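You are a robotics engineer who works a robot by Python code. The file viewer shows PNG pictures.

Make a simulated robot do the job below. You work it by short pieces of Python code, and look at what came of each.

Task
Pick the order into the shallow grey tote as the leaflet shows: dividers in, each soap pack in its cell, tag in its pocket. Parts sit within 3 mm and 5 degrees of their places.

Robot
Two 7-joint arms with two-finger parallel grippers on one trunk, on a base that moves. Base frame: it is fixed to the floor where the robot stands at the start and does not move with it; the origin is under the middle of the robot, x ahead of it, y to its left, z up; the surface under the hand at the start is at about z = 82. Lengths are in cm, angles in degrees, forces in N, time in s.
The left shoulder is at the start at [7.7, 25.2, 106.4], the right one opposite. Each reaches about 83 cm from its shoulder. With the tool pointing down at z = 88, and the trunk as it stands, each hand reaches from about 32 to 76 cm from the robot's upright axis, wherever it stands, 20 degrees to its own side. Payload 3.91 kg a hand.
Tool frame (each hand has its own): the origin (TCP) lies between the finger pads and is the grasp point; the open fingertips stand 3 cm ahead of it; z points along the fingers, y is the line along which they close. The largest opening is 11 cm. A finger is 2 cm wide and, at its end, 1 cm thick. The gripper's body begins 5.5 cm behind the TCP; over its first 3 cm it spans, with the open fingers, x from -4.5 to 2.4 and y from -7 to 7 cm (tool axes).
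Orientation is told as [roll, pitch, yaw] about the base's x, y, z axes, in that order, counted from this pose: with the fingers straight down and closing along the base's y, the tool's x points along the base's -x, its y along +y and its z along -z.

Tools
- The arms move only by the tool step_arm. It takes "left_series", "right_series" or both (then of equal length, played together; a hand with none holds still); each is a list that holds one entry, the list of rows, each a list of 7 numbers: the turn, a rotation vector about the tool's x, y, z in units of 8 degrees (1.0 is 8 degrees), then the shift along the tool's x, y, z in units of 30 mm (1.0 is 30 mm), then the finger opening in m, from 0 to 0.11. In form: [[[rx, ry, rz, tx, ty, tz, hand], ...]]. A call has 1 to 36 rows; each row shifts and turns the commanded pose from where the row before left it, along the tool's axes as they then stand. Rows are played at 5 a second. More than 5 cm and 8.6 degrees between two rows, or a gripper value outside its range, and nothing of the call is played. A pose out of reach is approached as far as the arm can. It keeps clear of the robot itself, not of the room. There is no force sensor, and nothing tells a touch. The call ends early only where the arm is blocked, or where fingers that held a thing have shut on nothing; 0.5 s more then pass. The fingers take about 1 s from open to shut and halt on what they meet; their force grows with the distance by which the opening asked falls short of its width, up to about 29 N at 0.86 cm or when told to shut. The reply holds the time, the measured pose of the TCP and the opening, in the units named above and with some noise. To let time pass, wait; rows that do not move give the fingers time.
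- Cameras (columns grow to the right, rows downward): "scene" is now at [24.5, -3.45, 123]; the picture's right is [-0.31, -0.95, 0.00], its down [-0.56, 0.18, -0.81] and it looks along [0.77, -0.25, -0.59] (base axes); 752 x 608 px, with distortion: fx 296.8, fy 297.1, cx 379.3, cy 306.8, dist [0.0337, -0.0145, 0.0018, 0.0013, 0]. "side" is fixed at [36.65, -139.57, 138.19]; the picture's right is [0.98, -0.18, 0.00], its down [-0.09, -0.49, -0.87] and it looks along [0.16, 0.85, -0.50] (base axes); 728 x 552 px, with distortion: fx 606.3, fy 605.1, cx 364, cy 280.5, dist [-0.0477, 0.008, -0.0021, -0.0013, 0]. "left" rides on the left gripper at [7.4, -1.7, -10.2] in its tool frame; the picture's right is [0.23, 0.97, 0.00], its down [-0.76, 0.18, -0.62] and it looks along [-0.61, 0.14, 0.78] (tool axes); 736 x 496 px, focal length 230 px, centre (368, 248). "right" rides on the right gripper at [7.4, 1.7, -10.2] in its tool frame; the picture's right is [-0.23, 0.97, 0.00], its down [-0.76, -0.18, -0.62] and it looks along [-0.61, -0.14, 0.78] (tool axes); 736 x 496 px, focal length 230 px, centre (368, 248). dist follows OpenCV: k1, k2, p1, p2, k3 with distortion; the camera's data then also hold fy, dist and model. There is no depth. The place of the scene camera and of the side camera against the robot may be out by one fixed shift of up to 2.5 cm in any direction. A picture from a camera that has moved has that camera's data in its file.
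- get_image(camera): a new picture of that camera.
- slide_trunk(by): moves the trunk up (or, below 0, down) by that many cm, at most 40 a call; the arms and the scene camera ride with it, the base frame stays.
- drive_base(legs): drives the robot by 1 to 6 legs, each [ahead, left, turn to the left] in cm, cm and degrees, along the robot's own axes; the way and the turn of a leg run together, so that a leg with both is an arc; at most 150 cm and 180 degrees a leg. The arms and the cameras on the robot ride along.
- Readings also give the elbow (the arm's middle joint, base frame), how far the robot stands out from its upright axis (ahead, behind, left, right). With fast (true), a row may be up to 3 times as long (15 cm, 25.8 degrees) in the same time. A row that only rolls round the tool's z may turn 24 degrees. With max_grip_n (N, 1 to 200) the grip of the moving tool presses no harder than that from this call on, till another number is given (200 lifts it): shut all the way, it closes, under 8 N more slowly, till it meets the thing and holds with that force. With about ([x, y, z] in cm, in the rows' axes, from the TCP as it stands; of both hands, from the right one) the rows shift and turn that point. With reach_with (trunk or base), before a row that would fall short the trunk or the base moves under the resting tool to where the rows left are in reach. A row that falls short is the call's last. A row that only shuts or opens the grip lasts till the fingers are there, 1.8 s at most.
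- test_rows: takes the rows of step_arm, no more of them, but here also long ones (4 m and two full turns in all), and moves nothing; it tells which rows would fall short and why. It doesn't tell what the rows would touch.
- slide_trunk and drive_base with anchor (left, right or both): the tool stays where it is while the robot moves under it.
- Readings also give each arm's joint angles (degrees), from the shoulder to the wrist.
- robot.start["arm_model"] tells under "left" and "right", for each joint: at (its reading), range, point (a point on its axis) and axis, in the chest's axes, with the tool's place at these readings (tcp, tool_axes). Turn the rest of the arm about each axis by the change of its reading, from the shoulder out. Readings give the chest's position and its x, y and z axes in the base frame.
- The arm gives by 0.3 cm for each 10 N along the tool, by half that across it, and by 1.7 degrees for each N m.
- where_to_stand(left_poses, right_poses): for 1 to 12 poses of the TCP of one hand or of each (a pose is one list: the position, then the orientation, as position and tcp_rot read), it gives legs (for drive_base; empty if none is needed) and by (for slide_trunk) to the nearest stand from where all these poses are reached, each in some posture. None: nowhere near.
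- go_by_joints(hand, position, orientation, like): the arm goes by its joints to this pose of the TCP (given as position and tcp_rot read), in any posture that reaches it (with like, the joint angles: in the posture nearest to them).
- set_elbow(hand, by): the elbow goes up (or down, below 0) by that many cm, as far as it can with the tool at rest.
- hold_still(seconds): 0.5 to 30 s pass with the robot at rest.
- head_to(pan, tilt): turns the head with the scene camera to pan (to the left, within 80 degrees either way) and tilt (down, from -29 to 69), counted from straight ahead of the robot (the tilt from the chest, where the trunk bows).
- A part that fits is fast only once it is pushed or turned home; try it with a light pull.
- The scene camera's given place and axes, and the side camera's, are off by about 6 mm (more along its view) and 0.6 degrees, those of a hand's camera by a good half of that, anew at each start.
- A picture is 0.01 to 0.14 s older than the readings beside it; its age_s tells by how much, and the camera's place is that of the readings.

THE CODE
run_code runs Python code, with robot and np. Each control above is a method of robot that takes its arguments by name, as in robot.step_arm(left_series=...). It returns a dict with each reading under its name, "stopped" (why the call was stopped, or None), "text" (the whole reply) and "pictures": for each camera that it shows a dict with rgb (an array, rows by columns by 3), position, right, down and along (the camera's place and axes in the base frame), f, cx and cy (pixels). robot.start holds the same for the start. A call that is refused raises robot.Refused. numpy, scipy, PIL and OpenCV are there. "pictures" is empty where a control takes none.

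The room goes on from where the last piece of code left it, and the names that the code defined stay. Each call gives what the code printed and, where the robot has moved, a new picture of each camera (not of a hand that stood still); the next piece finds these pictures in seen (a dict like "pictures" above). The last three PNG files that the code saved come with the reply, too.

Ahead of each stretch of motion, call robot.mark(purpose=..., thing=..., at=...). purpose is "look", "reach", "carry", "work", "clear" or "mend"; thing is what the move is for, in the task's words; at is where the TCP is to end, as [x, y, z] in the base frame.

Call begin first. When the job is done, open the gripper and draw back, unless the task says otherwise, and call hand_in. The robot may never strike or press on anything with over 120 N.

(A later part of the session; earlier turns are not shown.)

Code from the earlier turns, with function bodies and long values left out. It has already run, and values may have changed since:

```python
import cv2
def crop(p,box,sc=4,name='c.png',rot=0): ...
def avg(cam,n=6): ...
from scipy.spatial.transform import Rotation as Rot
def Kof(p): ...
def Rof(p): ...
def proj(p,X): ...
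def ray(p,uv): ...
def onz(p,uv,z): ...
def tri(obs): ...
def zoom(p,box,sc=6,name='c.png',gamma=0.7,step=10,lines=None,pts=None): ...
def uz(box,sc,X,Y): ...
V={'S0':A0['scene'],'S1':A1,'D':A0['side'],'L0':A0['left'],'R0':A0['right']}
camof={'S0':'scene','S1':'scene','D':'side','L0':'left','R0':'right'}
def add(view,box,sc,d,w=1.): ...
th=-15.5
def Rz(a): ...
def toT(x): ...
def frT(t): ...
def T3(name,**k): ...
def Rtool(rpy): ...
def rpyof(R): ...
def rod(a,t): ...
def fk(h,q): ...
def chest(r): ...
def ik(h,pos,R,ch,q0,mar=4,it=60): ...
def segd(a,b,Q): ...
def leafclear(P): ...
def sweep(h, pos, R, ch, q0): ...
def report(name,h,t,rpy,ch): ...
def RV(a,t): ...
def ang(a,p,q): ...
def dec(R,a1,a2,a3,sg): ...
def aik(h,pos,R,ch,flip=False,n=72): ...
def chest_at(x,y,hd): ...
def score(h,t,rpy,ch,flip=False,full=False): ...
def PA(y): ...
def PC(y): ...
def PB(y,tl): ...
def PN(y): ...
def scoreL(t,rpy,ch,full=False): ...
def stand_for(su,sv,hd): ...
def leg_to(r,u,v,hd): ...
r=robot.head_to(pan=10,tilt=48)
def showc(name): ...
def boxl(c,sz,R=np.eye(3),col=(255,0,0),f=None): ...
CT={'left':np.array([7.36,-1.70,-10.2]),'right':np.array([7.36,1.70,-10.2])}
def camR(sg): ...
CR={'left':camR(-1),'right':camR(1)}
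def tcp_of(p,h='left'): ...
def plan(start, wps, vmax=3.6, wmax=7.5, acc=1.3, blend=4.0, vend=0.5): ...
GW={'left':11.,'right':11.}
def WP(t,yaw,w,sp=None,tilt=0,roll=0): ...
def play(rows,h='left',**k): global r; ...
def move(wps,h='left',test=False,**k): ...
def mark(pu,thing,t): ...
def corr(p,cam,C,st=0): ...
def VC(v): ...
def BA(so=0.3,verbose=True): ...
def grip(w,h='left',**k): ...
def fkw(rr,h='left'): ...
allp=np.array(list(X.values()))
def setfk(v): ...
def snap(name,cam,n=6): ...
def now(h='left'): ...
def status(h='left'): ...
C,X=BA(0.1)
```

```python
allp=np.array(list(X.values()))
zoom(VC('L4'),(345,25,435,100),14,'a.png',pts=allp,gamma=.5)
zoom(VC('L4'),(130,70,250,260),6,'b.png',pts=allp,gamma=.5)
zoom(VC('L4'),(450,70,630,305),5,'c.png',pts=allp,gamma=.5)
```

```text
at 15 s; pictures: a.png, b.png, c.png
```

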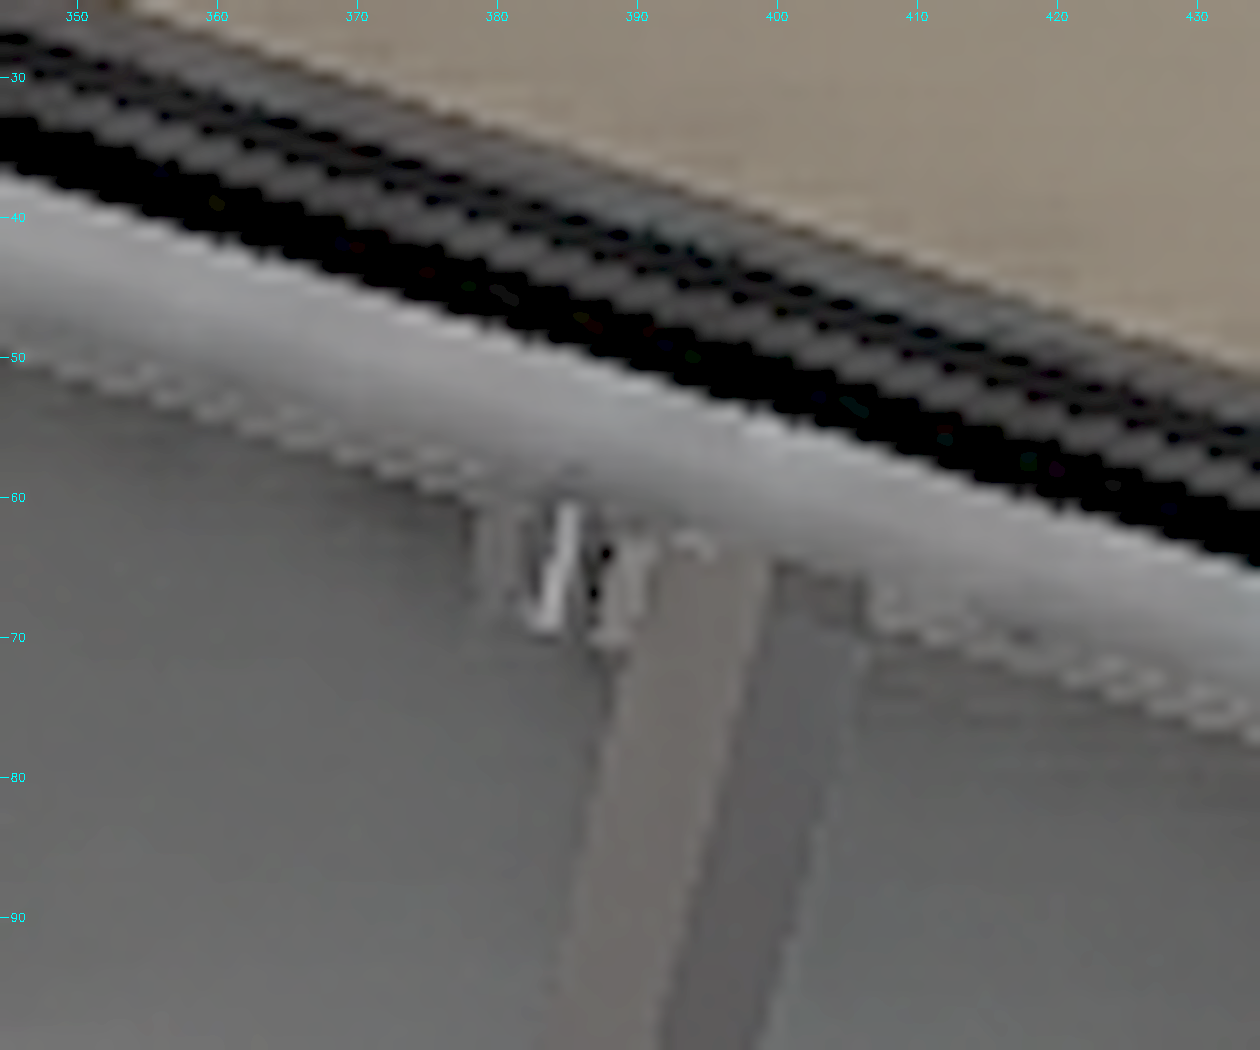

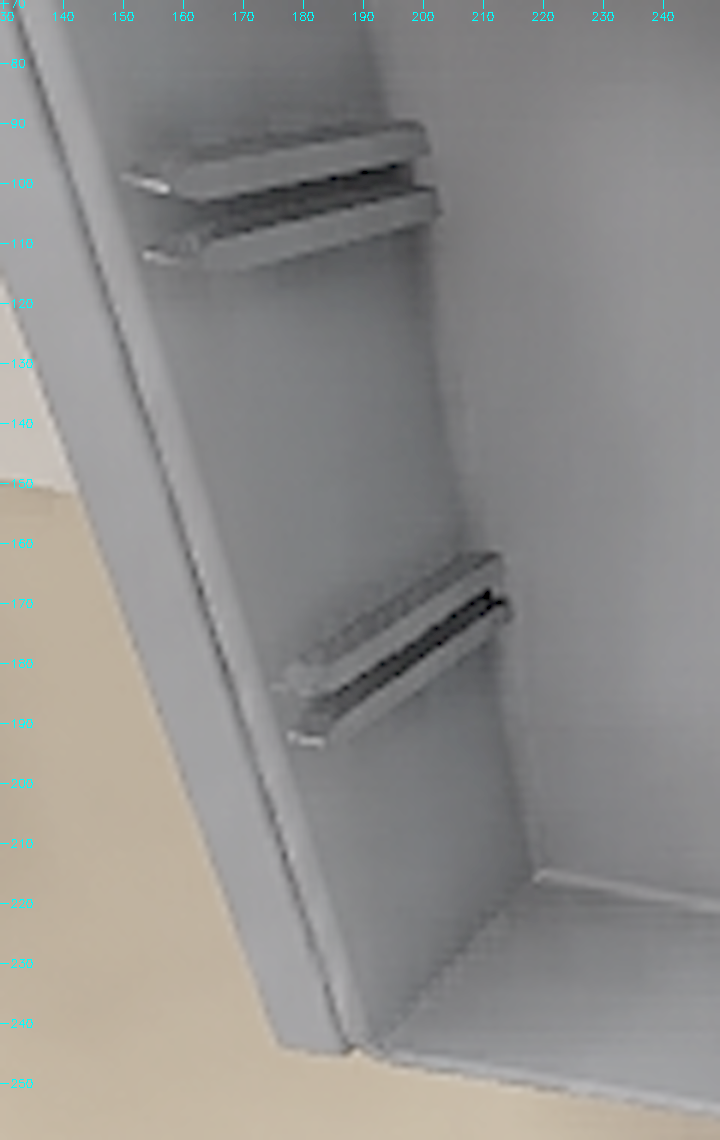

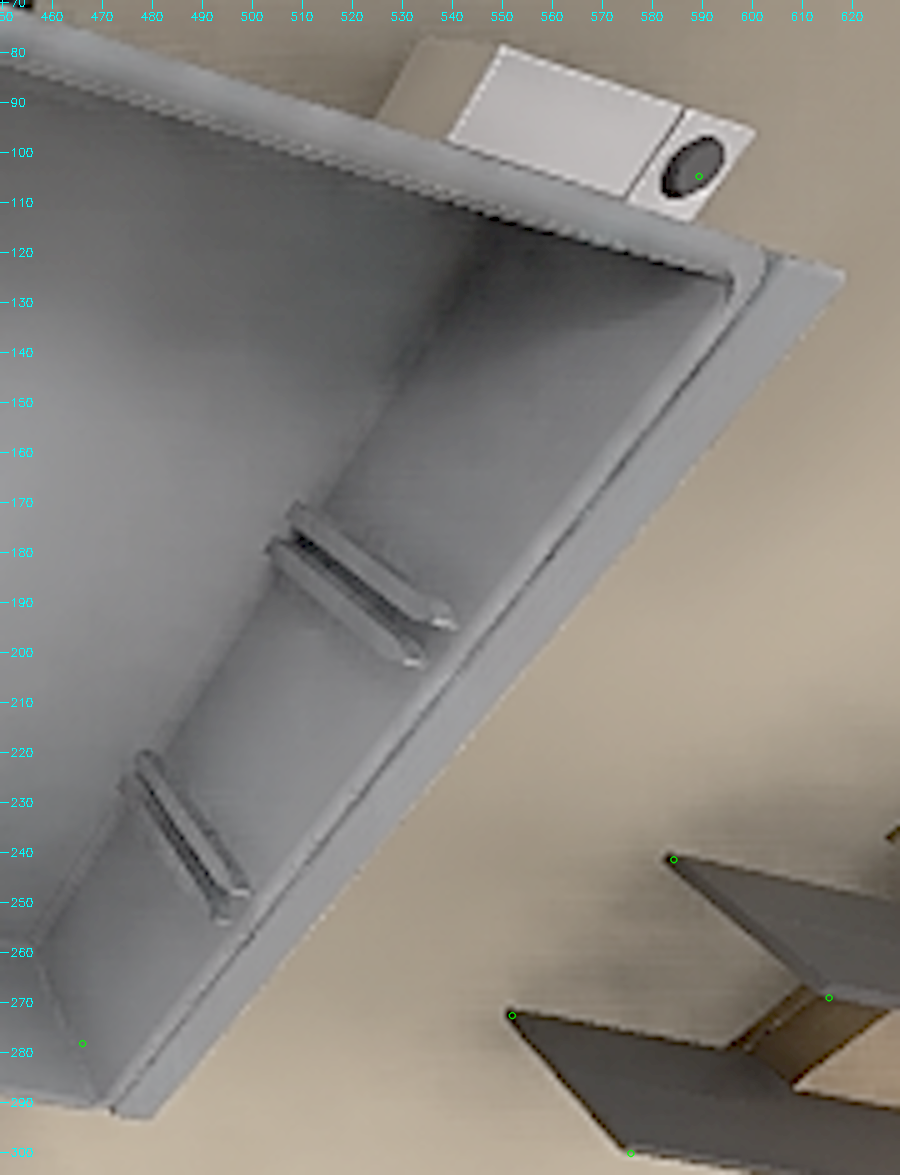

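```python
add('L4',(450,70),5,dict(sFL=(693,166),fFL=(847,272),fBL=(150,1119),d2BR=(663,853),d3BR=(502,1010),d3TR=(625,1152),d2TR=(820,996)),w=.7)
add('L4',(130,70),6,dict(fBR=(280,1047)),w=.7)
add('R0',(290,55),5,dict(fFL=(1168,181),fFR=(52,124),fBR=(117,711)))
add('S0',(460,360),4,dict(fFL=(255,565),fBL=(66,75),fBR=(832,51)))
add('S1',(240,345),5,dict(fFL=(414,985),fFR=(1107,250),fBL=(59,514),fBR=(748,46)))
add('L0',(0,0),4,dict(fBL=(840,514)))
add('L1',(230,80),6,dict(fFL=(1202,322),fFR=(60,150),fBL=(1055,851)))
add('S2',(350,270),5,dict(fFL=(57,527),fFR=(1284,619),fBL=(120,74),fBR=(1057,120)))
C,X=BA(0.1);print(C)
for n in X:
    if n[0] in 'dsftr': print(n,toT(X[n]),end='; ')
p=VC('L4');zr=np.mean([X[n][2] for n in('fFL','fFR','fBL','fBR')]);print('\nzr',zr)
for n,b,sc,q,dz in [('inFL',(450,70),5,(731,281),-.1),('inBL',(450,70),5,(103,1103),0),('inBR',(130,70),6,(372,1045),0),('R1a',(130,70),6,(146,183),-.1),('R1b',(130,70),6,(160,256),-.1),('R2a',(130,70),6,(292,687),-.1),('R2b',(130,70),6,(306,740),-.1),('L1a',(450,70),5,(443,623),-.1),('L1b',(450,70),5,(413,661),-.1),('L2a',(450,70),5,(240,894),-.1),('L2b',(450,70),5,(223,921),-.1),('frontwall in',(345,25),14,(430,497),0),('frontwall out',(345,25),14,(600,355),0),('rib apex',(345,25),14,(558,565),-.1),('rib outer',(345,25),14,(472,560),-.5),('rib tip',(345,25),14,(545,635),-.1)]:
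    print(n,toT(onz(p,uz(b,sc,*q),zr+dz)))
print('div top end',toT(onz(p,uz((345,25),14,818,578),92.91-.85)),'cam',toT(p['position']))
zoom(VC('D5'),(195,190,335,300),8,'a.png',gamma=.6)
zoom(VC('S5'),(435,285,525,415),8,'b.png',gamma=.6)
```

```text
cost 114.90676423394927
S0 rms 0.24 []
S1 rms 0.28 []
D rms 0.21 []
L0 rms 0.28 [('marineFR', array([ 0.1, -1.2]))]
R0 rms 0.24 []
L1 rms 0.25 []
S2 rms 0.23 []
L2 rms 0.36 []
S3 rms 0.23 []
L3 rms 0.28 []
L4 rms 0.45 []
[[ 0.12  0.02  0.01 -0.38  0.03  0.21 -0.4  -0.21 -0.37]
 [-0.01  0.1  -0.07 -0.03  0.17 -0.3  -0.63 -0.76 -0.74]]
{'scene': array([ 0.03, -0.25, -0.32, -0.09, -0.03,  0.43]), 'side': array([ 0.04,  0.1 , -0.03,  0.12, -0.07,  0.08]), 'left': array([ 0.5 , -0.26, -0.13, -0.14, -0.24, -0.02]), 'right': array([-0.45, -0.08, -0.59,  0.11,  0.02,  0.15]), 'sh_scene': array([ 0.22, -0.28, -0.57]), 'sh_side': array([ 0.35, -0.82, -0.96]), 'st0': array([ 0.  , -0.05, -0.01]), 'fin': array([-0.01,  0.08, -0.  ])}
d1BR [-3.24 30.82 82.57]; d1TL [-3.14 46.39 86.85]; d1TR [-3.09 30.85 86.73]; d2BL [ 1.75 51.8  82.73]; d2BR [ 1.77 25.39 82.5 ]; d2TL [ 1.85 51.81 86.9 ]; d2TR [ 1.91 25.4  86.81]; d3BL [ 6.67 51.68 82.87]; d3BR [ 6.83 25.42 82.47]; d3TL [ 6.85 51.76 86.93]; d3TR [ 6.86 25.43 86.78]; fBL [ 7.98 14.24 87.07]; fBR [  7.92 -15.11  87.1 ]; fFL [-8.53 14.34 87.04]; fFR [ -8.56 -15.03  86.96]; rFL [-9.31 44.58 83.81]; rFR [-9.35 32.66 83.75]; rsL [-0.63 45.82 82.5 ]; rsR [-0.7  31.41 82.58]; sBL [ 8.75 14.06 84.11]; sFL [-9.25 14.08 84.01]; sFR [ -9.35 -14.77  83.99]; tTL [-8.13 42.15 88.09]; tTR [-8.13 35.21 88.07]; 
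zr 87.04220265976659
inFL [-8.15 13.08 86.94]
inBL [ 7.76 13.06 87.04]
inBR [  7.66 -13.85  87.04]
R1a [ -3.36 -13.54  86.94]
R1b [ -2.7  -13.61  86.94]
R2a [  2.   -13.56  86.94]
R2b [  2.72 -13.58  86.94]
L1a [-3.27 12.71 86.94]
L1b [-2.61 12.69 86.94]
L2a [ 2.14 12.73 86.94]
L2b [ 2.78 12.79 86.94]
frontwall in [-8.11 -1.25 87.04]
frontwall out [-8.66 -0.73 87.04]
rib apex [-8.02 -0.71 86.94]
rib outer [-7.96 -1.03 86.54]
rib tip [-7.8  -0.7  86.94]
div top end [-8.12 -0.33 92.06] cam [ -7.91  -1.66 103.04]
at 15 s; pictures: a.png, b.png
```

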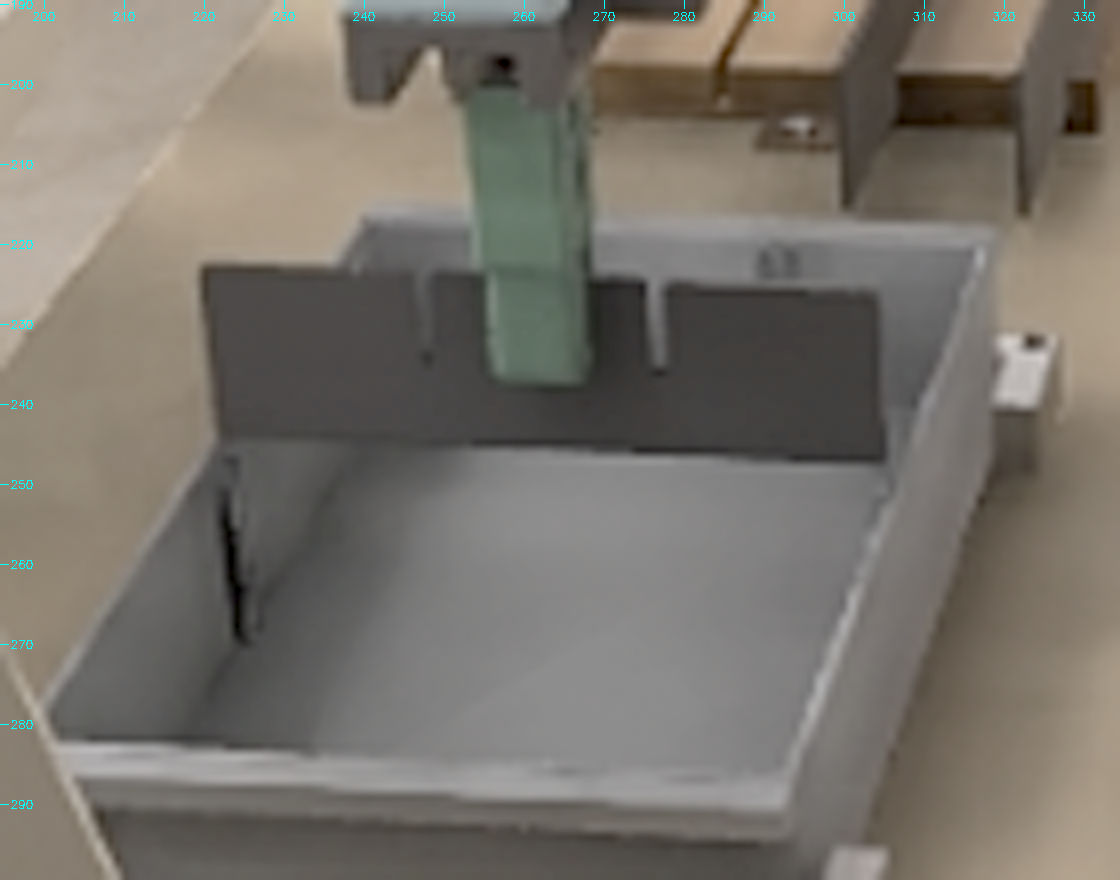

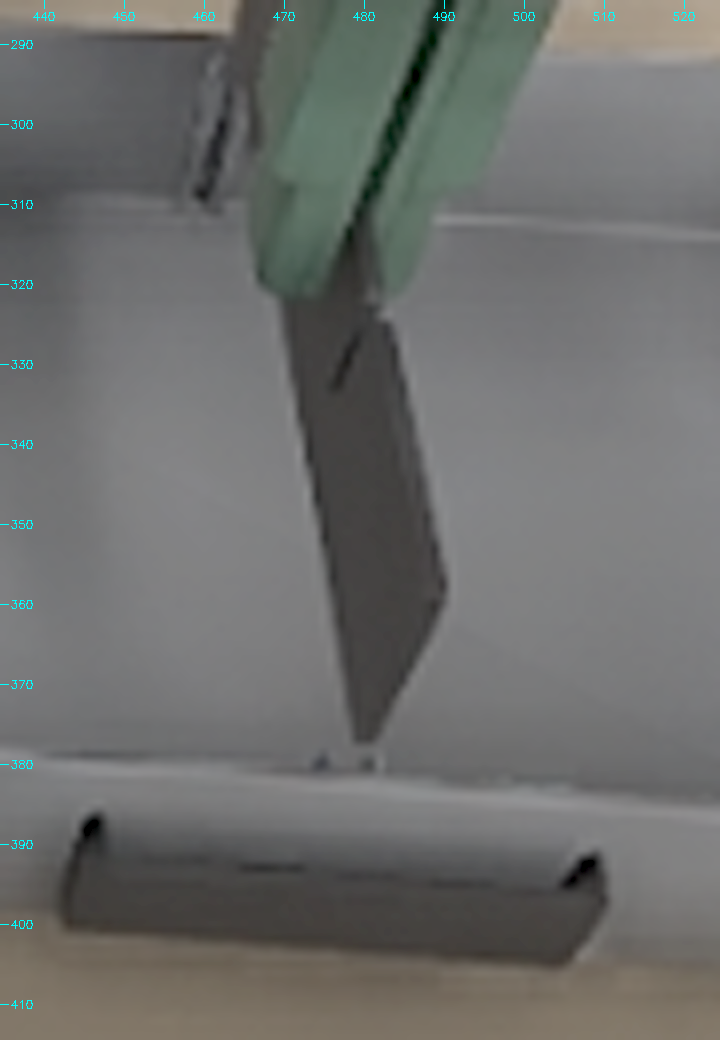

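```python
def onT(p,uv,ax,val):
    d=ray(p,uv)@Rz(th);o=toT(p['position']);return o+d*(val-o[ax])/d[ax]
for q in[(218,437),(887,461),(201,267),(877,292),(424,272),(655,281)]: print(onT(VC('D5'),uz((195,190),8,*q),1,-0.35))
move([WP([-0.11,-0.39,92.6],-0.15,0,.5),WP([-0.11,-0.39,91.4],-0.15,0,.5)],blend=.2)
snap('L5','left');snap('S6','scene');snap('D6','side')
zoom(VC('L5'),(345,25,435,100),10,'a.png',gamma=.5)
zoom(VC('D6'),(195,190,335,300),8,'b.png',gamma=.6)
zoom(VC('S6'),(435,285,525,415),8,'c.png',gamma=.6)
```

```text
[-8.05 -0.35 87.73]
[ 7.6  -0.35 87.75]
[-7.93 -0.35 92.03]
[ 7.59 -0.35 91.98]
[-2.76 -0.35 92.09]
[ 2.54 -0.35 92.06]
t 16.0 stop None fk [-0.06 -0.31 91.47] [-0.3  -0.01 -0.32] read [-0.03 -0.27 91.27] w 0.18 q [129.8, 0.4, -93.4, 75.6, 98.3, -88.4, 80.0] elb [ -8.  29. 111.] chest [-3.02, -16.43, 107.54]
at 16 s; pictures: scene, left, side, a.png, b.png, c.png
```

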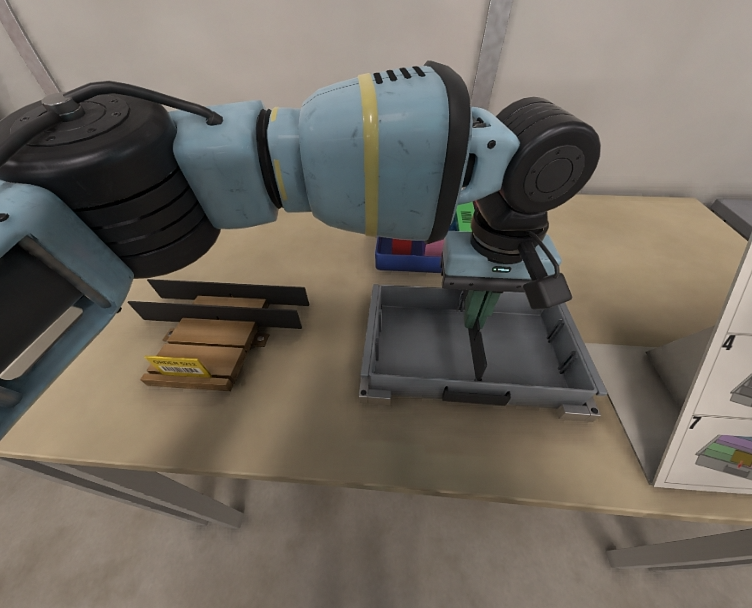

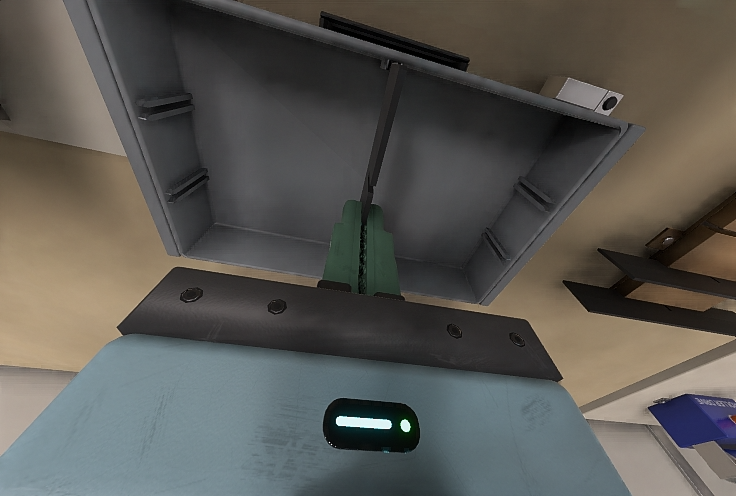

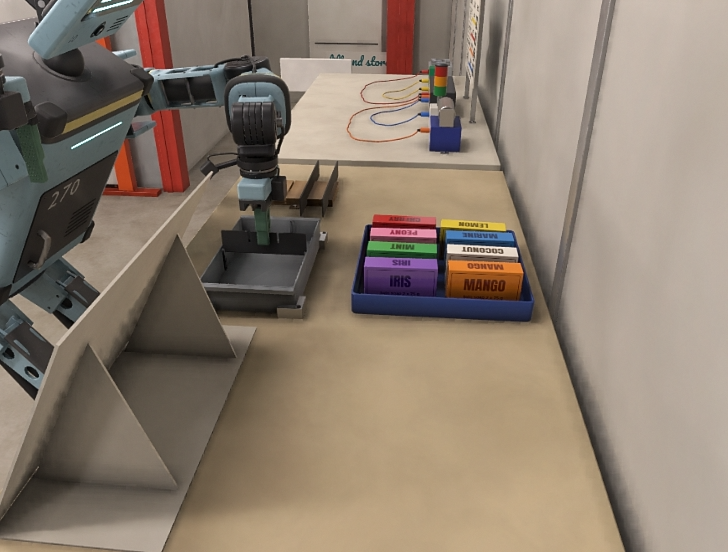

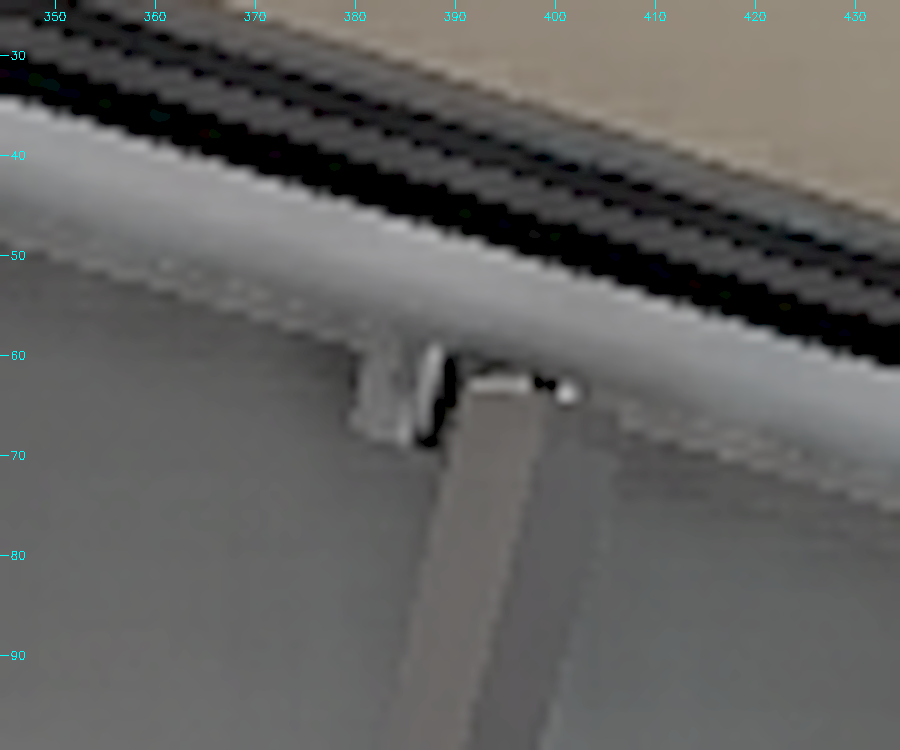

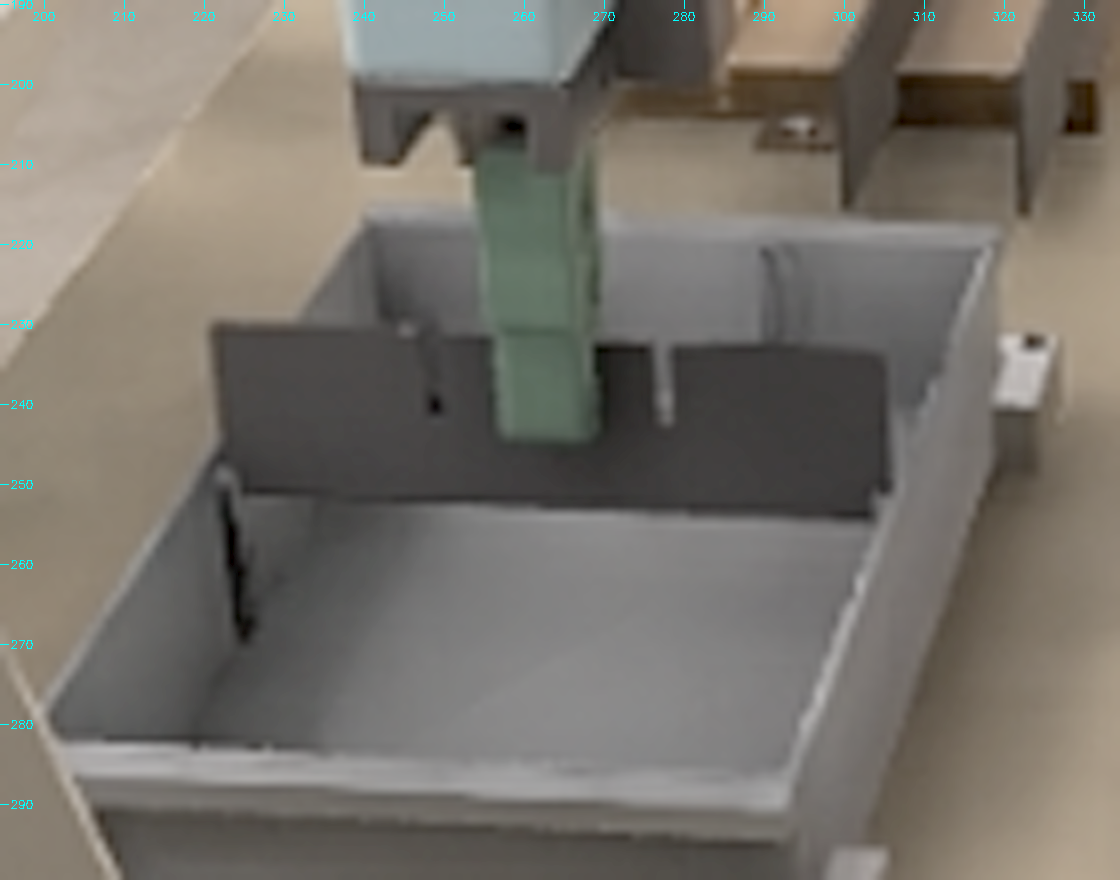

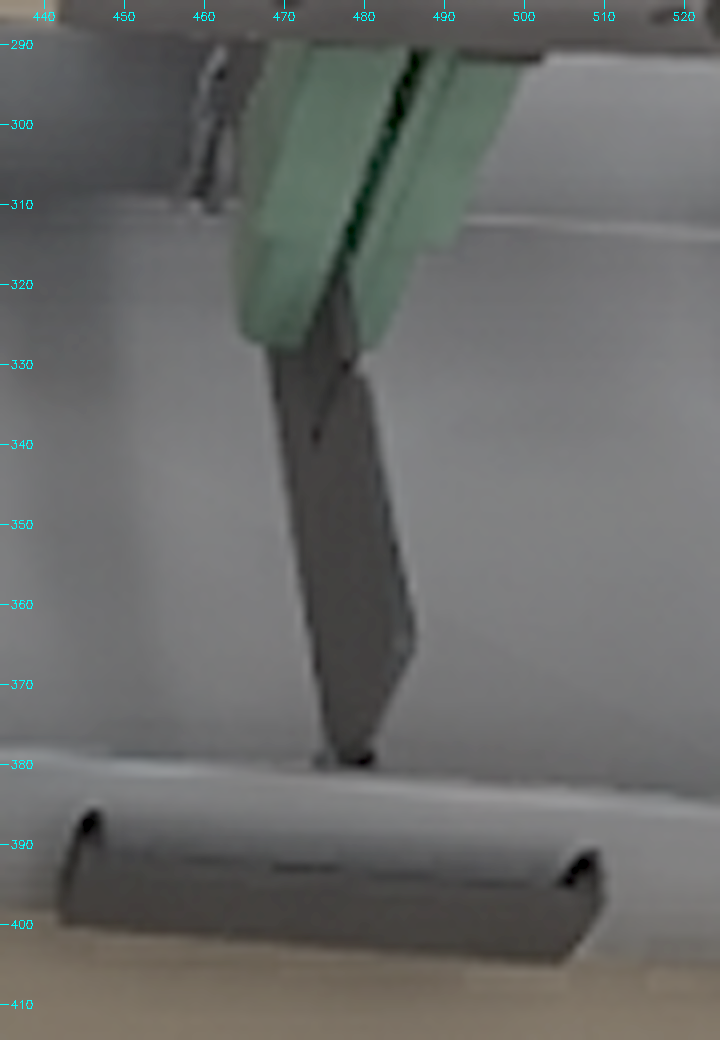

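```python
CMD={'left':(frT([-0.07,-0.32,91.48]),Rz(th)@Rtool([-0.3,-0.03,-0.29])),'right':now('right')}
def adv(pR,rows):
    p,R=pR
    for w in rows: p=p+R@(3*np.array(w[3:6]));R=R@Rot.from_rotvec(8*np.array(w[:3]),degrees=True).as_matrix()
    return p,R
def status(h='left'):
    p,R=now(h);e=rpyof(Rz(-th)@R);c,Rc=CMD[h]
    print('t',r['time_s'],'stop',r['stopped'],'fk',toT(p),e,'fk-cmd',toT(p)-toT(c),Rot.from_matrix(Rz(-th)@R@Rc.T@Rz(th)).as_rotvec(degrees=True),'read-cmd',toT(r[h+'_position'])-toT(c),'w',r[h+'_width'],'q',r[h+'_joint angles'],'elb',toT(r[h+'_elbow']).round(0),'chest',r['chest position'])
def play(rows,h='left',**k):
    global r
    for i in range(0,len(rows),36):
        r=robot.step_arm(**{h+'_series':[rows[i:i+36]]},**k)
        CMD[h]=adv(CMD[h],rows[i:i+36])
        if r['stopped']:
            print(r['text']);status(h);CMD[h]=now(h);raise RuntimeError('stopped')
    GW[h]=rows[-1][6]*100;status(h)
def rowsfor(wps,h='left',**k): return plan(CMD[h]+(GW[h],),wps,**k)
def move(wps,h='left',test=False,**k):
    rows=rowsfor(wps,h,**k)
    if test: print(len(rows),robot.test_rows(**{h+'_series':[rows[:36]]})['text']);return
    play(rows,h)
def setpose(v,p,R):
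    h=camof[v];V[v]['position']=p+R@CT[h];V[v]['right'],V[v]['down'],V[v]['along']=(R@CR[h]).T
def snap(name,cam,n=6,cmd=True):
    V[name]=avg(cam,n);camof[name]=cam;V[name]['r']={k:v for k,v in r.items() if k!='pictures'}
    if cam in('left','right'): setpose(name,*(CMD[cam] if cmd else now(cam)))
setpose('L4',frT([-0.13,-0.24,92.99]),Rz(th)@Rtool([0,0,0]))
mark('work','short divider',[-0.08,-0.33,87.6])
move([WP([-0.08,-0.33,88.2],-0.2,0,.8)])
move([WP([-0.08,-0.33,87.25],-0.2,0,.35)])
snap('L6','left',cmd=False);snap('S7','scene');snap('D7','side')
zoom(VC('L6'),(300,10,480,220),5,'a.png',gamma=.5)
zoom(VC('D7'),(195,190,335,300),8,'b.png',gamma=.6)
zoom(VC('S7'),(435,285,525,415),8,'c.png',gamma=.6)
```

```text
t 17.4 stop None fk [-0.09 -0.19 88.05] [ 0.28  0.04 -0.39] fk-cmd [-0.01  0.14 -0.15] [ 0.28  0.04 -0.19] read-cmd [-0.03  0.15 -0.09] w 0.18 q [127.2, 0.0, -96.3, 75.6, 96.6, -85.5, 80.1] elb [ -8.  30. 109.] chest [-3.05, -16.31, 107.65]
t 18.2 stop None fk [ 0.11 -0.26 87.66] [ 0.2  -0.2  -0.22] fk-cmd [0.19 0.07 0.41] [ 0.2  -0.2  -0.02] read-cmd [0.12 0.22 0.37] w 0.18 q [126.7, 0.0, -96.5, 75.4, 96.0, -85.1, 80.1] elb [ -8.  29. 109.] chest [-3.07, -16.39, 107.7]
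at 18 s; pictures: scene, left, side, a.png, b.png, c.png
```

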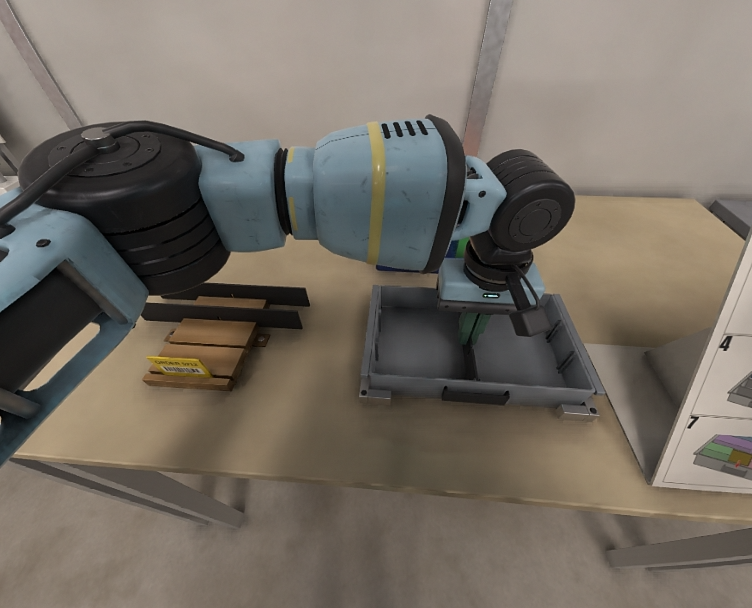

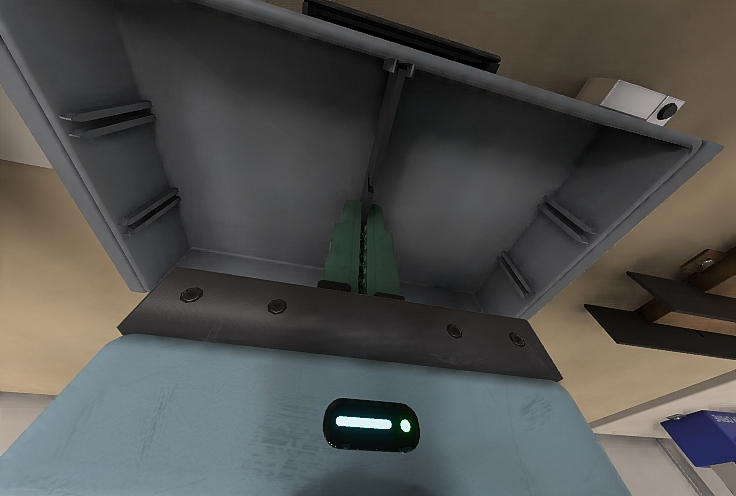

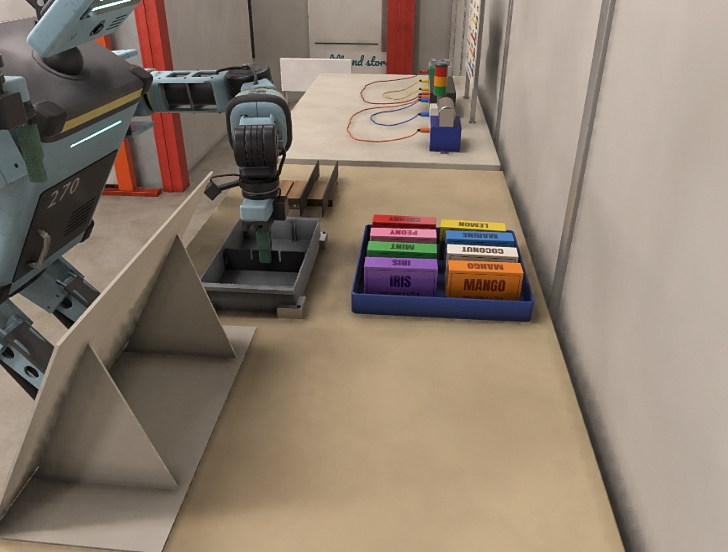

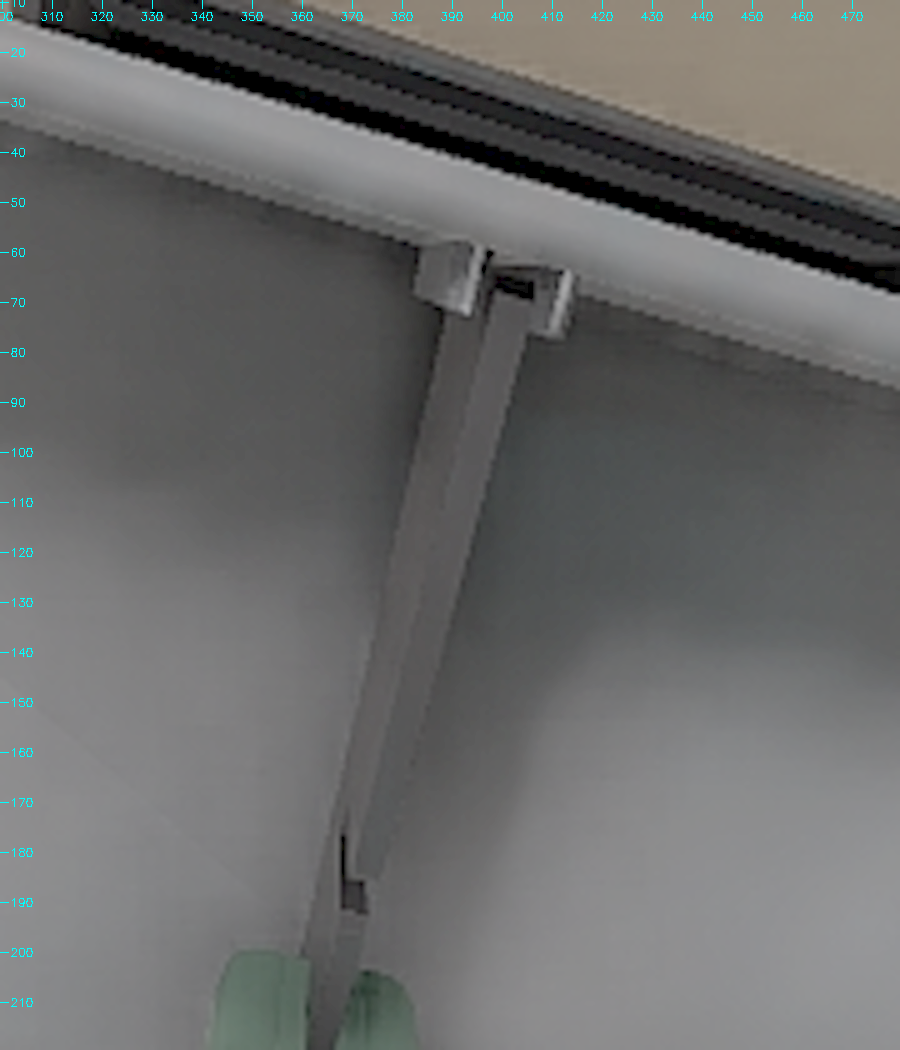

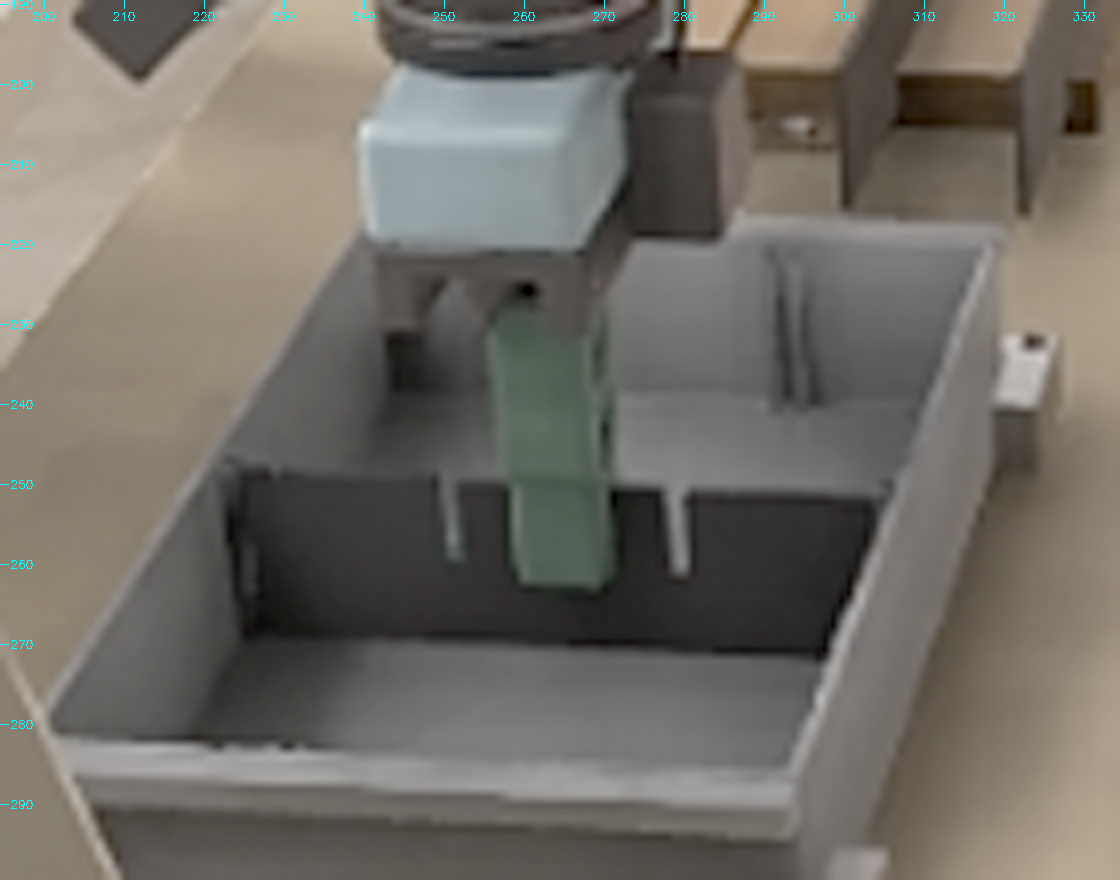

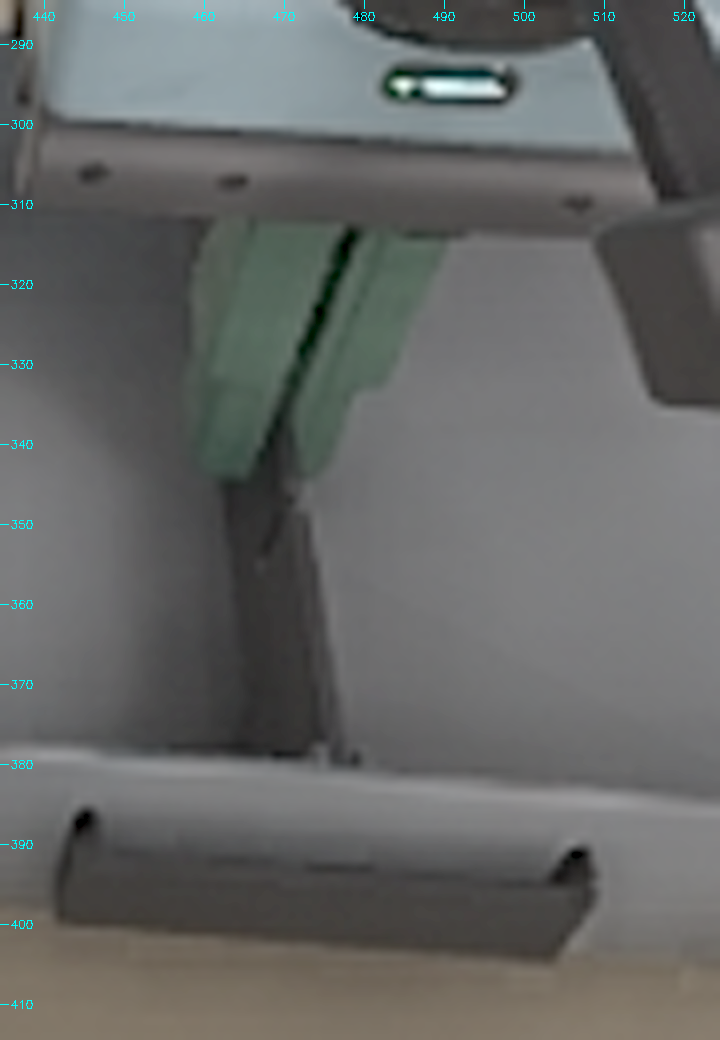

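```python
move([WP([-0.05,-0.33,87.92],-0.2,0,.3)])
snap('L7','left',cmd=False);snap('D8','side')
def shift(a,b,box):
    x0,y0,x1,y1=box
    A=cv2.cvtColor(V[a]['rgb'],cv2.COLOR_RGB2GRAY).astype(np.float32);B=cv2.cvtColor(V[b]['rgb'],cv2.COLOR_RGB2GRAY).astype(np.float32)
    W=np.float32([[1,0,x0],[0,1,y0]])
    try: cc,W=cv2.findTransformECC(A[y0:y1,x0:x1].copy(),B,W,cv2.MOTION_TRANSLATION,(3,100,1e-5),None,3)
    except Exception as e: return None
    return np.r_[W[0,2]-x0,W[1,2]-y0,cc]
print('ribs R',shift('L6','L7',(55,100,110,145)),'ribs L',shift('L6','L7',(555,205,600,250)),'stop',shift('L6','L7',(645,92,690,122)),'notch',shift('L6','L7',(362,172,380,196)))
print('side tote',shift('D7','D8',(215,275,300,297)),shift('D6','D8',(270,275,300,297)),shift('D6','D8',(305,212,322,228)),shift('D6','D7',(305,212,322,228)))
```

```text
t 19.2 stop None fk [ 0.05 -0.15 87.85] [ 0.29 -0.08 -0.33] fk-cmd [ 0.1   0.18 -0.07] [ 0.29 -0.08 -0.13] read-cmd [ 0.02  0.05 -0.18] w 0.18 q [126.8, 0.0, -96.3, 75.5, 96.1, -85.4, 80.1] elb [ -8.  29. 109.] chest [-2.99, -16.3, 107.75]
ribs R [ 2.52 -0.21  0.99] ribs L [-1.08 -1.27  0.98] stop [-2.36 -0.51  0.99] notch [ 0.04 -0.04  0.99]
side tote [0.04 0.02 1.  ] [0.63 0.55 0.84] [-0.02 -0.05  0.99] [-0.06 -0.    0.99]
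at 19 s; pictures: scene, side
```

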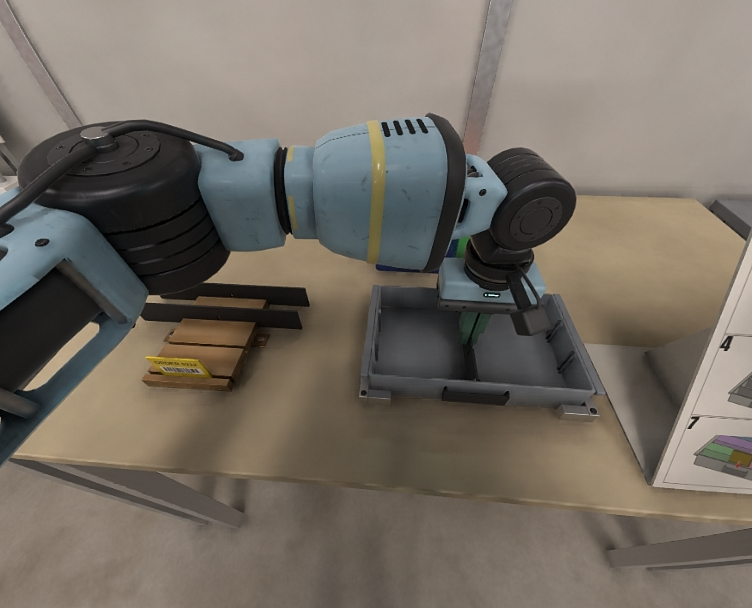

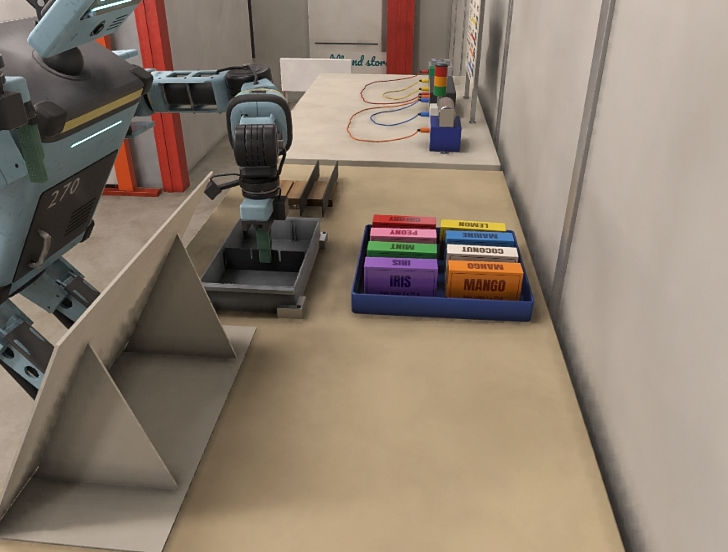

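```python
move([WP([-0.05,-0.33,88.15],-0.2,0,.3)])
snap('L8','left',cmd=False);snap('D9','side')
print('ribs R',shift('L7','L8',(55,100,110,145)),'ribs L',shift('L7','L8',(555,205,600,250)),'stop',shift('L7','L8',(645,92,690,122)),'notch',shift('L7','L8',(362,172,380,196)))
print('side tote',shift('D8','D9',(215,275,300,297)),shift('D8','D9',(305,212,322,228)),'div',shift('D8','D9',(273,246,290,266)),shift('D7','D8',(273,246,290,266)))
zoom(VC('D'),(195,200,335,325),7,'a.png',gamma=.6)
zoom(VC('D9'),(195,200,335,325),7,'b.png',gamma=.6)
zoom(VC('L8'),(50,85,190,245),7,'c.png',gamma=.5)
```

```text
t 19.7 stop None fk [ 0.02 -0.17 88.04] [ 0.26 -0.03 -0.34] fk-cmd [ 0.07  0.16 -0.11] [ 0.26 -0.03 -0.14] read-cmd [ 0.07  0.13 -0.26] w 0.18 q [126.9, 0.0, -96.1, 75.5, 96.2, -85.6, 80.1] elb [ -8.  30. 109.] chest [-3.0, -16.3, 107.75]
ribs R [ 6.25 -1.14  0.99] ribs L [-3.14 -2.32  0.98] stop [-4.5  -0.55  0.99] notch [0.05 0.01 0.99]
side tote [-0.01 -0.01  1.  ] [-0.19  0.05  1.  ] div [-0.11 -1.22  1.  ] [-0.04 -0.37  1.  ]
at 20 s; pictures: scene, side, a.png, b.png, c.png
```

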